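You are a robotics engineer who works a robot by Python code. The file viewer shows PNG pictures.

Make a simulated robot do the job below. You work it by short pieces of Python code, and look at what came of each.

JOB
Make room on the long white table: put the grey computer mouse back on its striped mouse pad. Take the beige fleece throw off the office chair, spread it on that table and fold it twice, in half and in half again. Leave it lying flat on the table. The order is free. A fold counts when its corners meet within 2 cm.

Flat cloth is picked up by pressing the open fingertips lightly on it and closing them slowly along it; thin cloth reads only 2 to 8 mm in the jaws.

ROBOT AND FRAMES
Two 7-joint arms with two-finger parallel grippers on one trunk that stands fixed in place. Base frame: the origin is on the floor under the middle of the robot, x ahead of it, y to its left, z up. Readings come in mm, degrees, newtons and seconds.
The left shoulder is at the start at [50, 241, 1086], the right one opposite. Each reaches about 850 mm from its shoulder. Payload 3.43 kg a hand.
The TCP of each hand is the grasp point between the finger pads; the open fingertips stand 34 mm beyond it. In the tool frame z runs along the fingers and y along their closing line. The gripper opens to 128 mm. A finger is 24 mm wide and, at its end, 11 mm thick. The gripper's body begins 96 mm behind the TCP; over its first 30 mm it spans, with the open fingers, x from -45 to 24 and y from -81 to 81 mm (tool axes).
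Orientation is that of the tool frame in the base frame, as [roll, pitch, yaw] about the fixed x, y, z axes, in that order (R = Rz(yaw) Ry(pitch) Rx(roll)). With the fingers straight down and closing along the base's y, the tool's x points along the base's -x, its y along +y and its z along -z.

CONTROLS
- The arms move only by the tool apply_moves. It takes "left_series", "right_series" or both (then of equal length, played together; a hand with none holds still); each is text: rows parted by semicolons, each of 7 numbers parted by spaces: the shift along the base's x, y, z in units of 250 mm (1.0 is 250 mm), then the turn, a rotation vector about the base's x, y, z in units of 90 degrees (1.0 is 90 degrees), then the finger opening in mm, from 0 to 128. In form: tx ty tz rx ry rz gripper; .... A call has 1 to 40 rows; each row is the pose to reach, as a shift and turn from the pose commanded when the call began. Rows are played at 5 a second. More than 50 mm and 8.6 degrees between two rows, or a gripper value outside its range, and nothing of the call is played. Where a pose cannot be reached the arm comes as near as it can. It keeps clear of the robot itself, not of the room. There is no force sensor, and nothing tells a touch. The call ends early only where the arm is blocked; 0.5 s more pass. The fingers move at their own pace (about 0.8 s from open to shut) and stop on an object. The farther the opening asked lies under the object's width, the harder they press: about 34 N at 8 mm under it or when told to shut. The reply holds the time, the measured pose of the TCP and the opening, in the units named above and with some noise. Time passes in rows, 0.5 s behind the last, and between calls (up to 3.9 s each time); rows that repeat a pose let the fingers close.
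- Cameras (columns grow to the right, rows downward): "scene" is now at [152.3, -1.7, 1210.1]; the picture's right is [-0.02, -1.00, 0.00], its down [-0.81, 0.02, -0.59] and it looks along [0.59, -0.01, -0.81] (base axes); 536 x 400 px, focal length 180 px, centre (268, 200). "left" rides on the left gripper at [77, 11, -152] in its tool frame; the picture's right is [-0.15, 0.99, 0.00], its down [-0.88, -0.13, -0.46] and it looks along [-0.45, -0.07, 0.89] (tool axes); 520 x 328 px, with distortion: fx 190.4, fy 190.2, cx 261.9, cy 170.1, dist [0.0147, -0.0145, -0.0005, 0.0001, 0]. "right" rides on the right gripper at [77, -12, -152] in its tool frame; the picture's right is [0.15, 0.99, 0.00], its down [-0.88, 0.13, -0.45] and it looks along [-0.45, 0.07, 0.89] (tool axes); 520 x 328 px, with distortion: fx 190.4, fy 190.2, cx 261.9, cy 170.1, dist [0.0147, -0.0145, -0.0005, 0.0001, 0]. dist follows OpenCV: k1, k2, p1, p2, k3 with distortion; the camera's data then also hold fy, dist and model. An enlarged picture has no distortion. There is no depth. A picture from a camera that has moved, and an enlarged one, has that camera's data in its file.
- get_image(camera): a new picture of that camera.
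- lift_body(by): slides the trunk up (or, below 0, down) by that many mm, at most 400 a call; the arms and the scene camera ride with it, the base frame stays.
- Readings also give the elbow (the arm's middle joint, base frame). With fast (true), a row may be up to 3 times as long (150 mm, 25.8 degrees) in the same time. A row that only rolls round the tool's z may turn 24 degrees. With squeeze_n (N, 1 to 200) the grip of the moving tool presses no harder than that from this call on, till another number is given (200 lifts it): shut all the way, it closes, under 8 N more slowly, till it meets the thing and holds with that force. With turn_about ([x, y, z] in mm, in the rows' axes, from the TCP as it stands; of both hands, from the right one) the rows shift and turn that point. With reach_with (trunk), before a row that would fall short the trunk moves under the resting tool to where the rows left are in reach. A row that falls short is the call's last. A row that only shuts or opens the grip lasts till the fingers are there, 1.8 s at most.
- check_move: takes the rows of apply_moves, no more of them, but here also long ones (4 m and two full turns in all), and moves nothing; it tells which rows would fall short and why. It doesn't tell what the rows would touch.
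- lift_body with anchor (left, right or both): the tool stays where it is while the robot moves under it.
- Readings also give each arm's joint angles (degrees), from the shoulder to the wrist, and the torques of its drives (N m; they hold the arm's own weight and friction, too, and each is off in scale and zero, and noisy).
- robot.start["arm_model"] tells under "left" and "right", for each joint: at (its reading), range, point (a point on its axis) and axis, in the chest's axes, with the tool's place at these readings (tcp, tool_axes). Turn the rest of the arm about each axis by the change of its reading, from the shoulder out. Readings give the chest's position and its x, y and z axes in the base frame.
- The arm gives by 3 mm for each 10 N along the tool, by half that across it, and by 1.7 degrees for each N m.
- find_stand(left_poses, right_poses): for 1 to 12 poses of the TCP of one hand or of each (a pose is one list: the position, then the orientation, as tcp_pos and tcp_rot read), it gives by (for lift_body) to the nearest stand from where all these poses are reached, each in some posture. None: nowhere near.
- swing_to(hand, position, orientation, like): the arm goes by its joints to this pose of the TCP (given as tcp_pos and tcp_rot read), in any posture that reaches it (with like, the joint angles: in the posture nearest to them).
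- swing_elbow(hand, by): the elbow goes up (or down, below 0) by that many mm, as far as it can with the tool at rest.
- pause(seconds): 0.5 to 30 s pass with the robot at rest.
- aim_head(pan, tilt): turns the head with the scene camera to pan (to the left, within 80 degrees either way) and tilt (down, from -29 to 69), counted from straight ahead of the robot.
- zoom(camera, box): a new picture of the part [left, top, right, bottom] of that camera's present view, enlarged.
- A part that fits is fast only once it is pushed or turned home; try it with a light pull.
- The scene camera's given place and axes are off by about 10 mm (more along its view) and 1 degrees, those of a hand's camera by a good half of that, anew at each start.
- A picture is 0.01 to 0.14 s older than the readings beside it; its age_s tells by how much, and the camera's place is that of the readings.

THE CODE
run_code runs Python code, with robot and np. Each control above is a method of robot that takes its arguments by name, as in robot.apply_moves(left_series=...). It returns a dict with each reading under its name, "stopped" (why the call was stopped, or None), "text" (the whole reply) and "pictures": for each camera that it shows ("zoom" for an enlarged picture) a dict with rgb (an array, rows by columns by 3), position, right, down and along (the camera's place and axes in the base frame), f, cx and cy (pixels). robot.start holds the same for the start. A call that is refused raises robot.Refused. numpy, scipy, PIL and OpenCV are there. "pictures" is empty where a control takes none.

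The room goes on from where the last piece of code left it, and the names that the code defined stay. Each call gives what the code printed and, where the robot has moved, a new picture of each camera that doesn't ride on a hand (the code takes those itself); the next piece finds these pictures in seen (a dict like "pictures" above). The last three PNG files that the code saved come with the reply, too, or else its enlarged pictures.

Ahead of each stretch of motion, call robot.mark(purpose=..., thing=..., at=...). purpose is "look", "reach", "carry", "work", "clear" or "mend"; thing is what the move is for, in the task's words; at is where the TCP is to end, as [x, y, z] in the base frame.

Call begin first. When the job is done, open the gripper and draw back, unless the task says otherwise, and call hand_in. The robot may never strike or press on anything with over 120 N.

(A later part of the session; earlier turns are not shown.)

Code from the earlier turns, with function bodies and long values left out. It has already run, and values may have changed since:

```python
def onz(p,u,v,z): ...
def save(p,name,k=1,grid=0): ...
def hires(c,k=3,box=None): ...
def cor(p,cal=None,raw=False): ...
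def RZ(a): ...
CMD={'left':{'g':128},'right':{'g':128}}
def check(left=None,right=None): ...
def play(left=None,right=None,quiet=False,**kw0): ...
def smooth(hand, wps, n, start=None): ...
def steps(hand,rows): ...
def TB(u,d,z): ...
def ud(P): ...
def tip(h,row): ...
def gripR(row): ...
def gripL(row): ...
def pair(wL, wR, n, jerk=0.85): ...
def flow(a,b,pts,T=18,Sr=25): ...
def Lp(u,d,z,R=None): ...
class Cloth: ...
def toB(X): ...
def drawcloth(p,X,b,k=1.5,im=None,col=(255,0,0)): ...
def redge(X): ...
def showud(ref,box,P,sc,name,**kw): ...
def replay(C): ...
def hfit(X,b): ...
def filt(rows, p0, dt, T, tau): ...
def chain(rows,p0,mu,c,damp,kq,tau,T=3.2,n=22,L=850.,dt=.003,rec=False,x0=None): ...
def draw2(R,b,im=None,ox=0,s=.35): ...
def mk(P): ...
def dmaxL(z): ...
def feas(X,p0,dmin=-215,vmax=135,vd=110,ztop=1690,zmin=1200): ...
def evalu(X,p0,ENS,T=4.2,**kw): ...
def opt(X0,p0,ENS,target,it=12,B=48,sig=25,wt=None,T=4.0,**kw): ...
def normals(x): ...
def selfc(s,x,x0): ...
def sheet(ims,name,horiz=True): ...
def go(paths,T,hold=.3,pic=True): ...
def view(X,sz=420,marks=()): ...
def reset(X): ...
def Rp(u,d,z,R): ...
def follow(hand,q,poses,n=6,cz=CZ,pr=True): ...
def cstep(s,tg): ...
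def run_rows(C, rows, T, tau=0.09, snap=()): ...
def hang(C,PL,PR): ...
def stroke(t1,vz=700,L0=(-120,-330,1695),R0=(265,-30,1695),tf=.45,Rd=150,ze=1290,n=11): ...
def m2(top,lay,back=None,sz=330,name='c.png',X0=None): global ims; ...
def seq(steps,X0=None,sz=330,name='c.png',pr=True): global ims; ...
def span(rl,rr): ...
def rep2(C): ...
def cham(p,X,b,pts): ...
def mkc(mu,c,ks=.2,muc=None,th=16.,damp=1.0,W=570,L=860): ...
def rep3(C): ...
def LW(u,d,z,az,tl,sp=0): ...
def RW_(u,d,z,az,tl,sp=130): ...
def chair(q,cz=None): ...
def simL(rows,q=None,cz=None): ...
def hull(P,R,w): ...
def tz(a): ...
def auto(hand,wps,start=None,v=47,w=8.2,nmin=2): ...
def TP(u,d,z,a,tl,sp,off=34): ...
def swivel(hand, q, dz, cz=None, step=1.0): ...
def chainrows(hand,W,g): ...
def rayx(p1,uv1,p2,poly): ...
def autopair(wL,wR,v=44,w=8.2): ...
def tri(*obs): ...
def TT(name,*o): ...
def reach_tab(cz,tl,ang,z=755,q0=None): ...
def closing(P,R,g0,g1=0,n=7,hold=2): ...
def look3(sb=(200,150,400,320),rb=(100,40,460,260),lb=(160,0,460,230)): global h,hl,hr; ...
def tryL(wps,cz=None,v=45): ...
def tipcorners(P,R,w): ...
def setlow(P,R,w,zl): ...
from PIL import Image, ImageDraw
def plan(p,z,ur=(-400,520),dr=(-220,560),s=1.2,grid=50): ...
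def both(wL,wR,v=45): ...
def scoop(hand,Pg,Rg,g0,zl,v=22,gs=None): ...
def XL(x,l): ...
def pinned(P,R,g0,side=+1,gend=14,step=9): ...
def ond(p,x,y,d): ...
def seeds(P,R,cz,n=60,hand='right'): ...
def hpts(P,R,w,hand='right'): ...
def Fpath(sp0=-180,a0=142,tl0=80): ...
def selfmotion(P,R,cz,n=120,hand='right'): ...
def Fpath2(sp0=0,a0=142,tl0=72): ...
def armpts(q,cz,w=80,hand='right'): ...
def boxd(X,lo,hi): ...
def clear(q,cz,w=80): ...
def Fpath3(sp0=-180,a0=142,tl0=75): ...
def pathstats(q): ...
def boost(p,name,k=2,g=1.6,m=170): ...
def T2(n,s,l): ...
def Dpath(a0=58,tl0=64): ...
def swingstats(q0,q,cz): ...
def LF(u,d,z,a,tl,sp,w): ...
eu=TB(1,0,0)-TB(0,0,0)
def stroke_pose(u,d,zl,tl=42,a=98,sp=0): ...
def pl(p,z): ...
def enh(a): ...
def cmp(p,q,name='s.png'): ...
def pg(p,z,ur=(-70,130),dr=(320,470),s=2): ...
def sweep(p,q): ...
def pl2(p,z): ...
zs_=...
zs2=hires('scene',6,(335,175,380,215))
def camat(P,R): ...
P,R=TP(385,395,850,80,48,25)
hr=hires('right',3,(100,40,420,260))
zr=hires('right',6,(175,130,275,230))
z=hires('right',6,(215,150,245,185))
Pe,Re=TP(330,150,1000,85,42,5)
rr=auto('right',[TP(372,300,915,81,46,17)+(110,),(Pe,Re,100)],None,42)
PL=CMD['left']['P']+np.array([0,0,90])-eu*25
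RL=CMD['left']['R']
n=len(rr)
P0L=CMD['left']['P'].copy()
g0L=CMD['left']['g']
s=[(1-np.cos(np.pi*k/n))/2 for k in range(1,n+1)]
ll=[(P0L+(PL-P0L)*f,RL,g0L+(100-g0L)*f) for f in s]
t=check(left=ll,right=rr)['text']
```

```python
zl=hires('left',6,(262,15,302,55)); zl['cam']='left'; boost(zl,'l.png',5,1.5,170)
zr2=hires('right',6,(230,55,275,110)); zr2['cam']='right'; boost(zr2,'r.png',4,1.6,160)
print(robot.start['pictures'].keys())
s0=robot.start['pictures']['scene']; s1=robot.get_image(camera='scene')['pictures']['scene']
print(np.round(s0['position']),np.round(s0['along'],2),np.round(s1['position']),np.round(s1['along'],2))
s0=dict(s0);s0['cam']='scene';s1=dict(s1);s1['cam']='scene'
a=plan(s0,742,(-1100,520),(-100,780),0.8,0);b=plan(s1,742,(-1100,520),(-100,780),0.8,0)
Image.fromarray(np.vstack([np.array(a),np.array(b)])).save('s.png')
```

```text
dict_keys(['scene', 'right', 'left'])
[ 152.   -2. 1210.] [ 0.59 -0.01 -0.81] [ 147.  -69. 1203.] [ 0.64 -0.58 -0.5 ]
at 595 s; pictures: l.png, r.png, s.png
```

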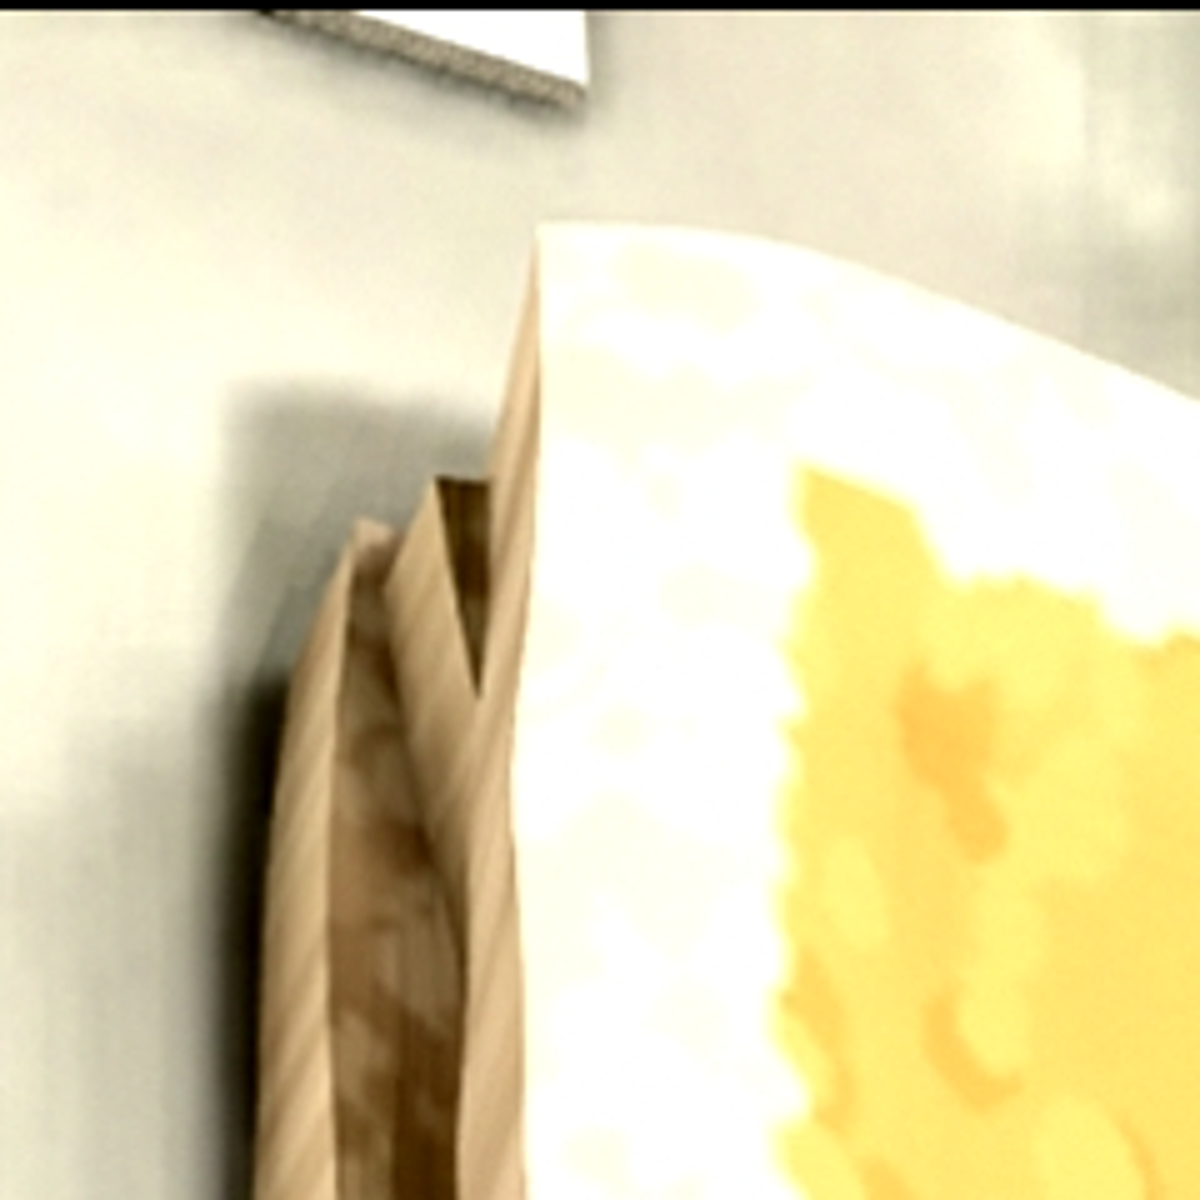

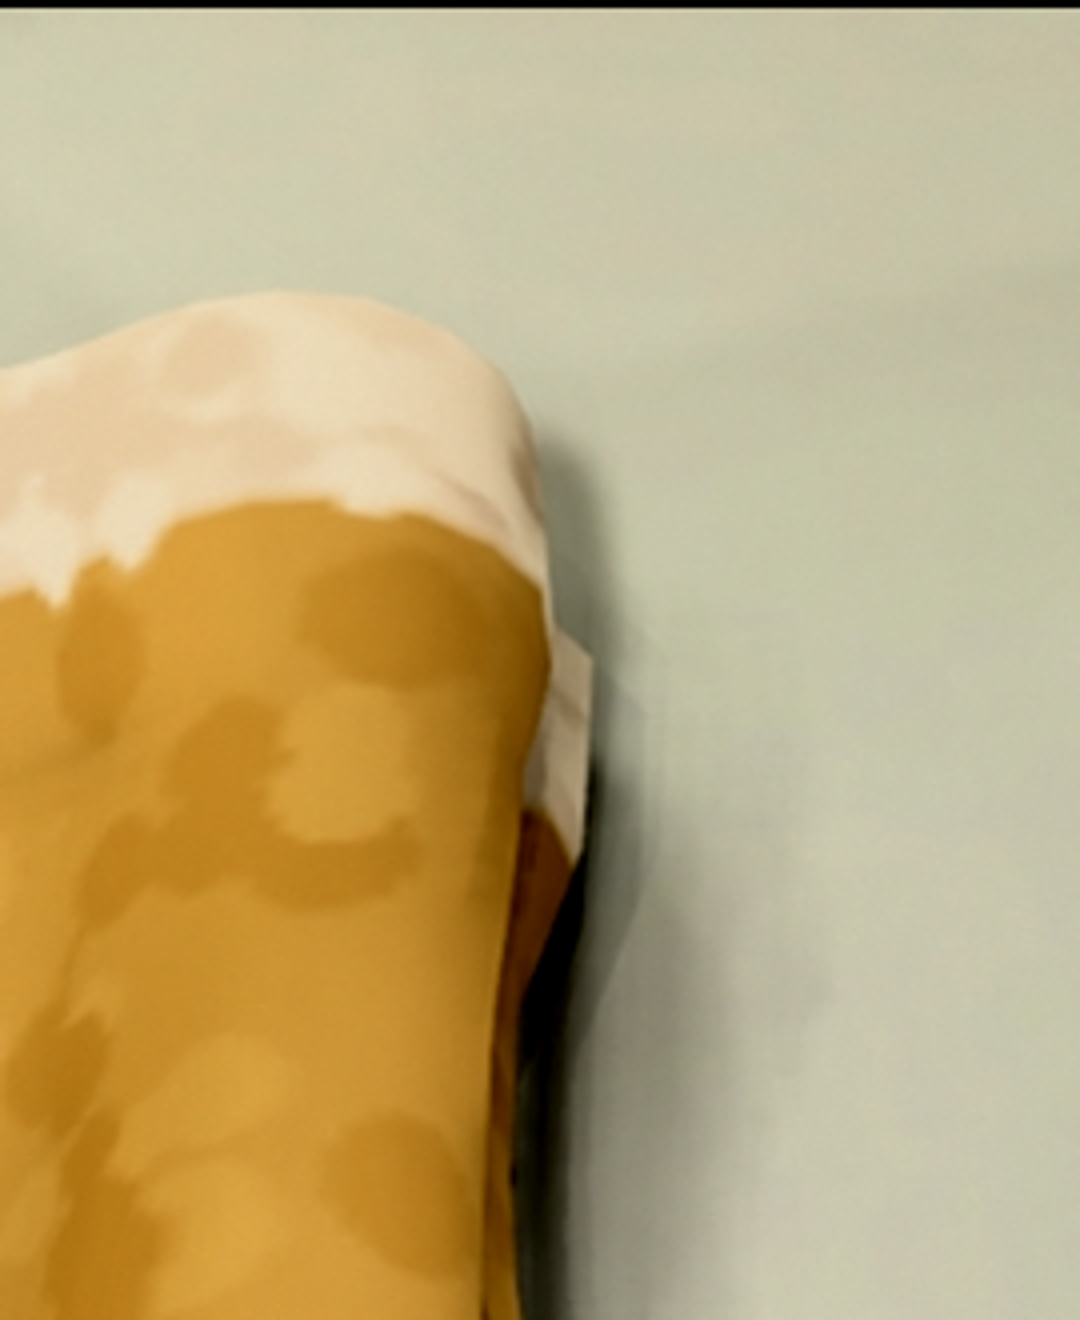

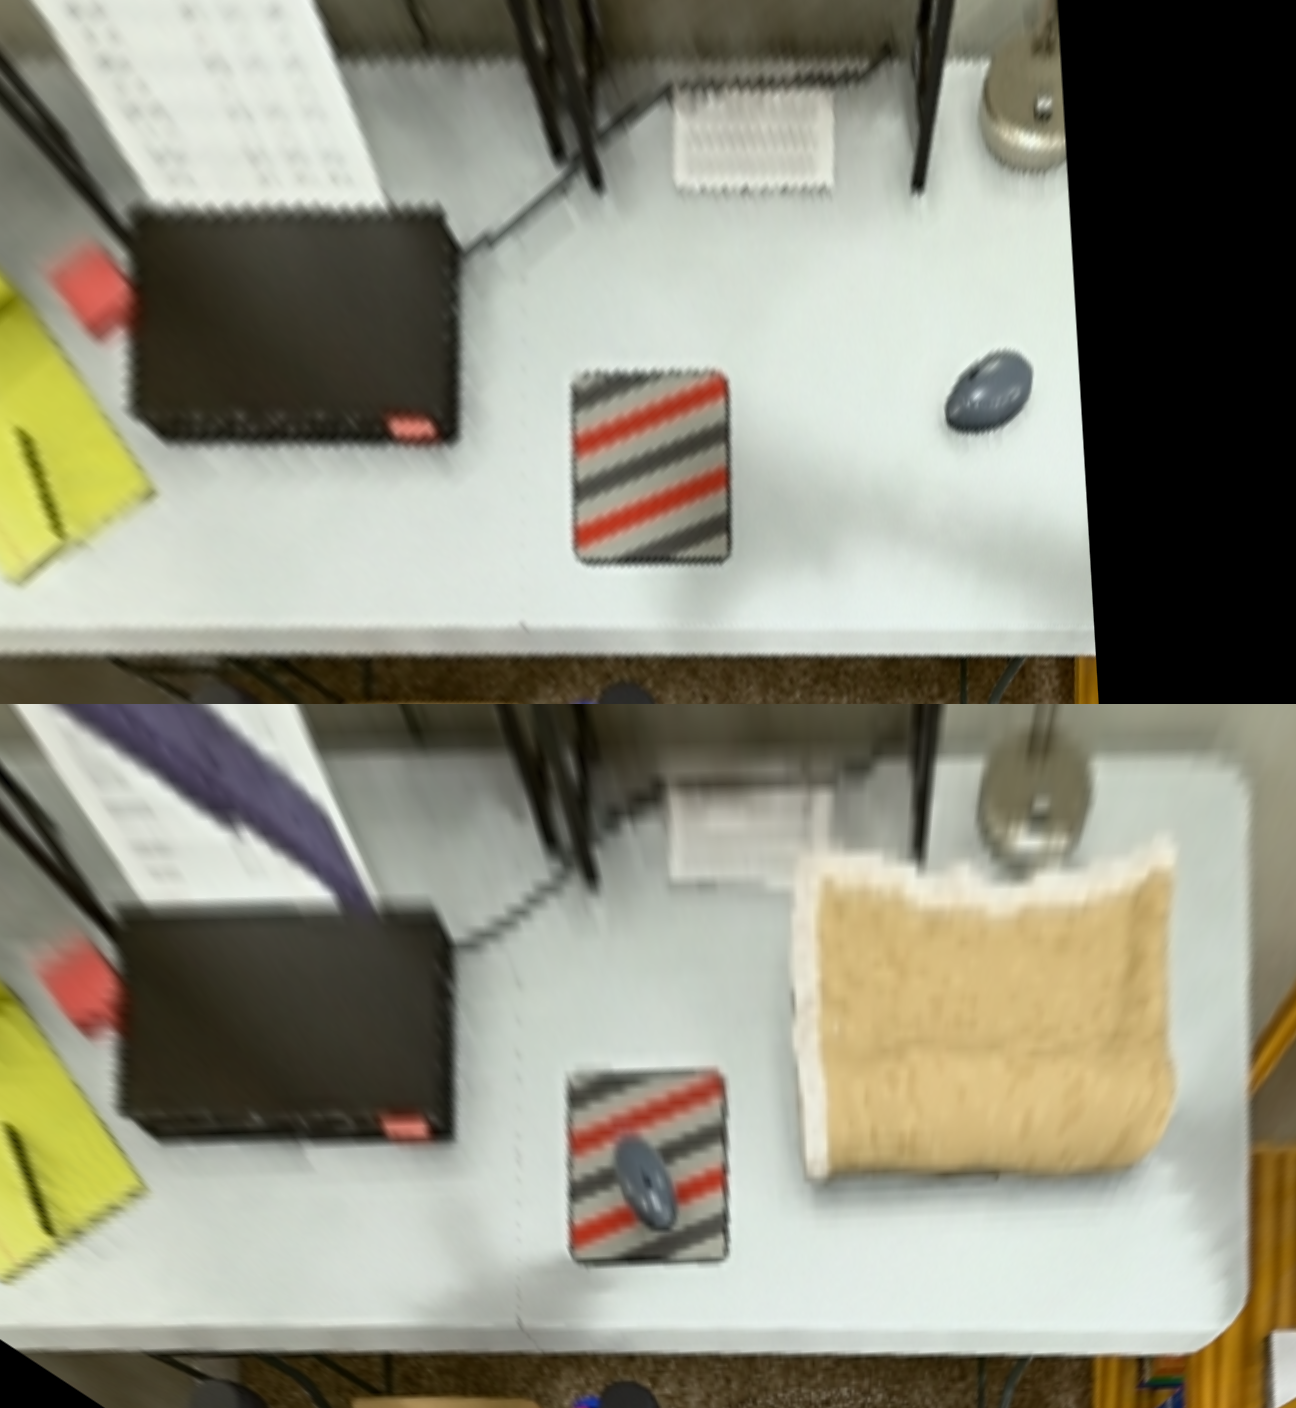

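```python
C=TT('C',(zl,538/5,226/5),(zs_,289/5,373/5))
A=ud(onz(cor(zl),436/5,478/5,774)); B=ud(onz(cor(zl),357/5,518/5,758)); D=np.array([-88.8,460,787])
print(np.round(A),np.round(B))
import itertools
pts=dict(A=A,B=B,C=C,D=D)
print({a+b:round(float(np.linalg.norm((pts[a]-pts[b])[:2])),1) for a,b in itertools.combinations(pts,2)})
lo=TT('lower fold corner',(zr,683/2,388/2),(zr2,592/4,657/4))
lo2=TT('lower hem line',(zr,730/2,548/2),(zr2,572/4,866/4))
up_=TT('upper hem line facet',(zr,590/2,434/2),(zr2,541/4,588/4))
up2=TT('upper far edge',(zr,548/2,295/2),(zr2,535/4,430/4))
```

```text
C [-95. 452. 801.] [0.8 0.8]
[-94. 451. 774.] [-96. 462. 758.]
{'AB': 10.9, 'AC': 1.5, 'AD': 10.7, 'BC': 9.7, 'BD': 7.7, 'CD': 10.4}
lower fold corner [329. 455. 755.] [0.6 0.6]
lower hem line [326. 433. 747.] [0.4 0.4]
upper hem line facet [324. 436. 788.] [0.5 0.5]
upper far edge [324. 458. 786.] [0.7 0.7]
at 595 s; pictures: none, as the robot has not moved
```

Request:
hand_in()

```text
Handed in.
```

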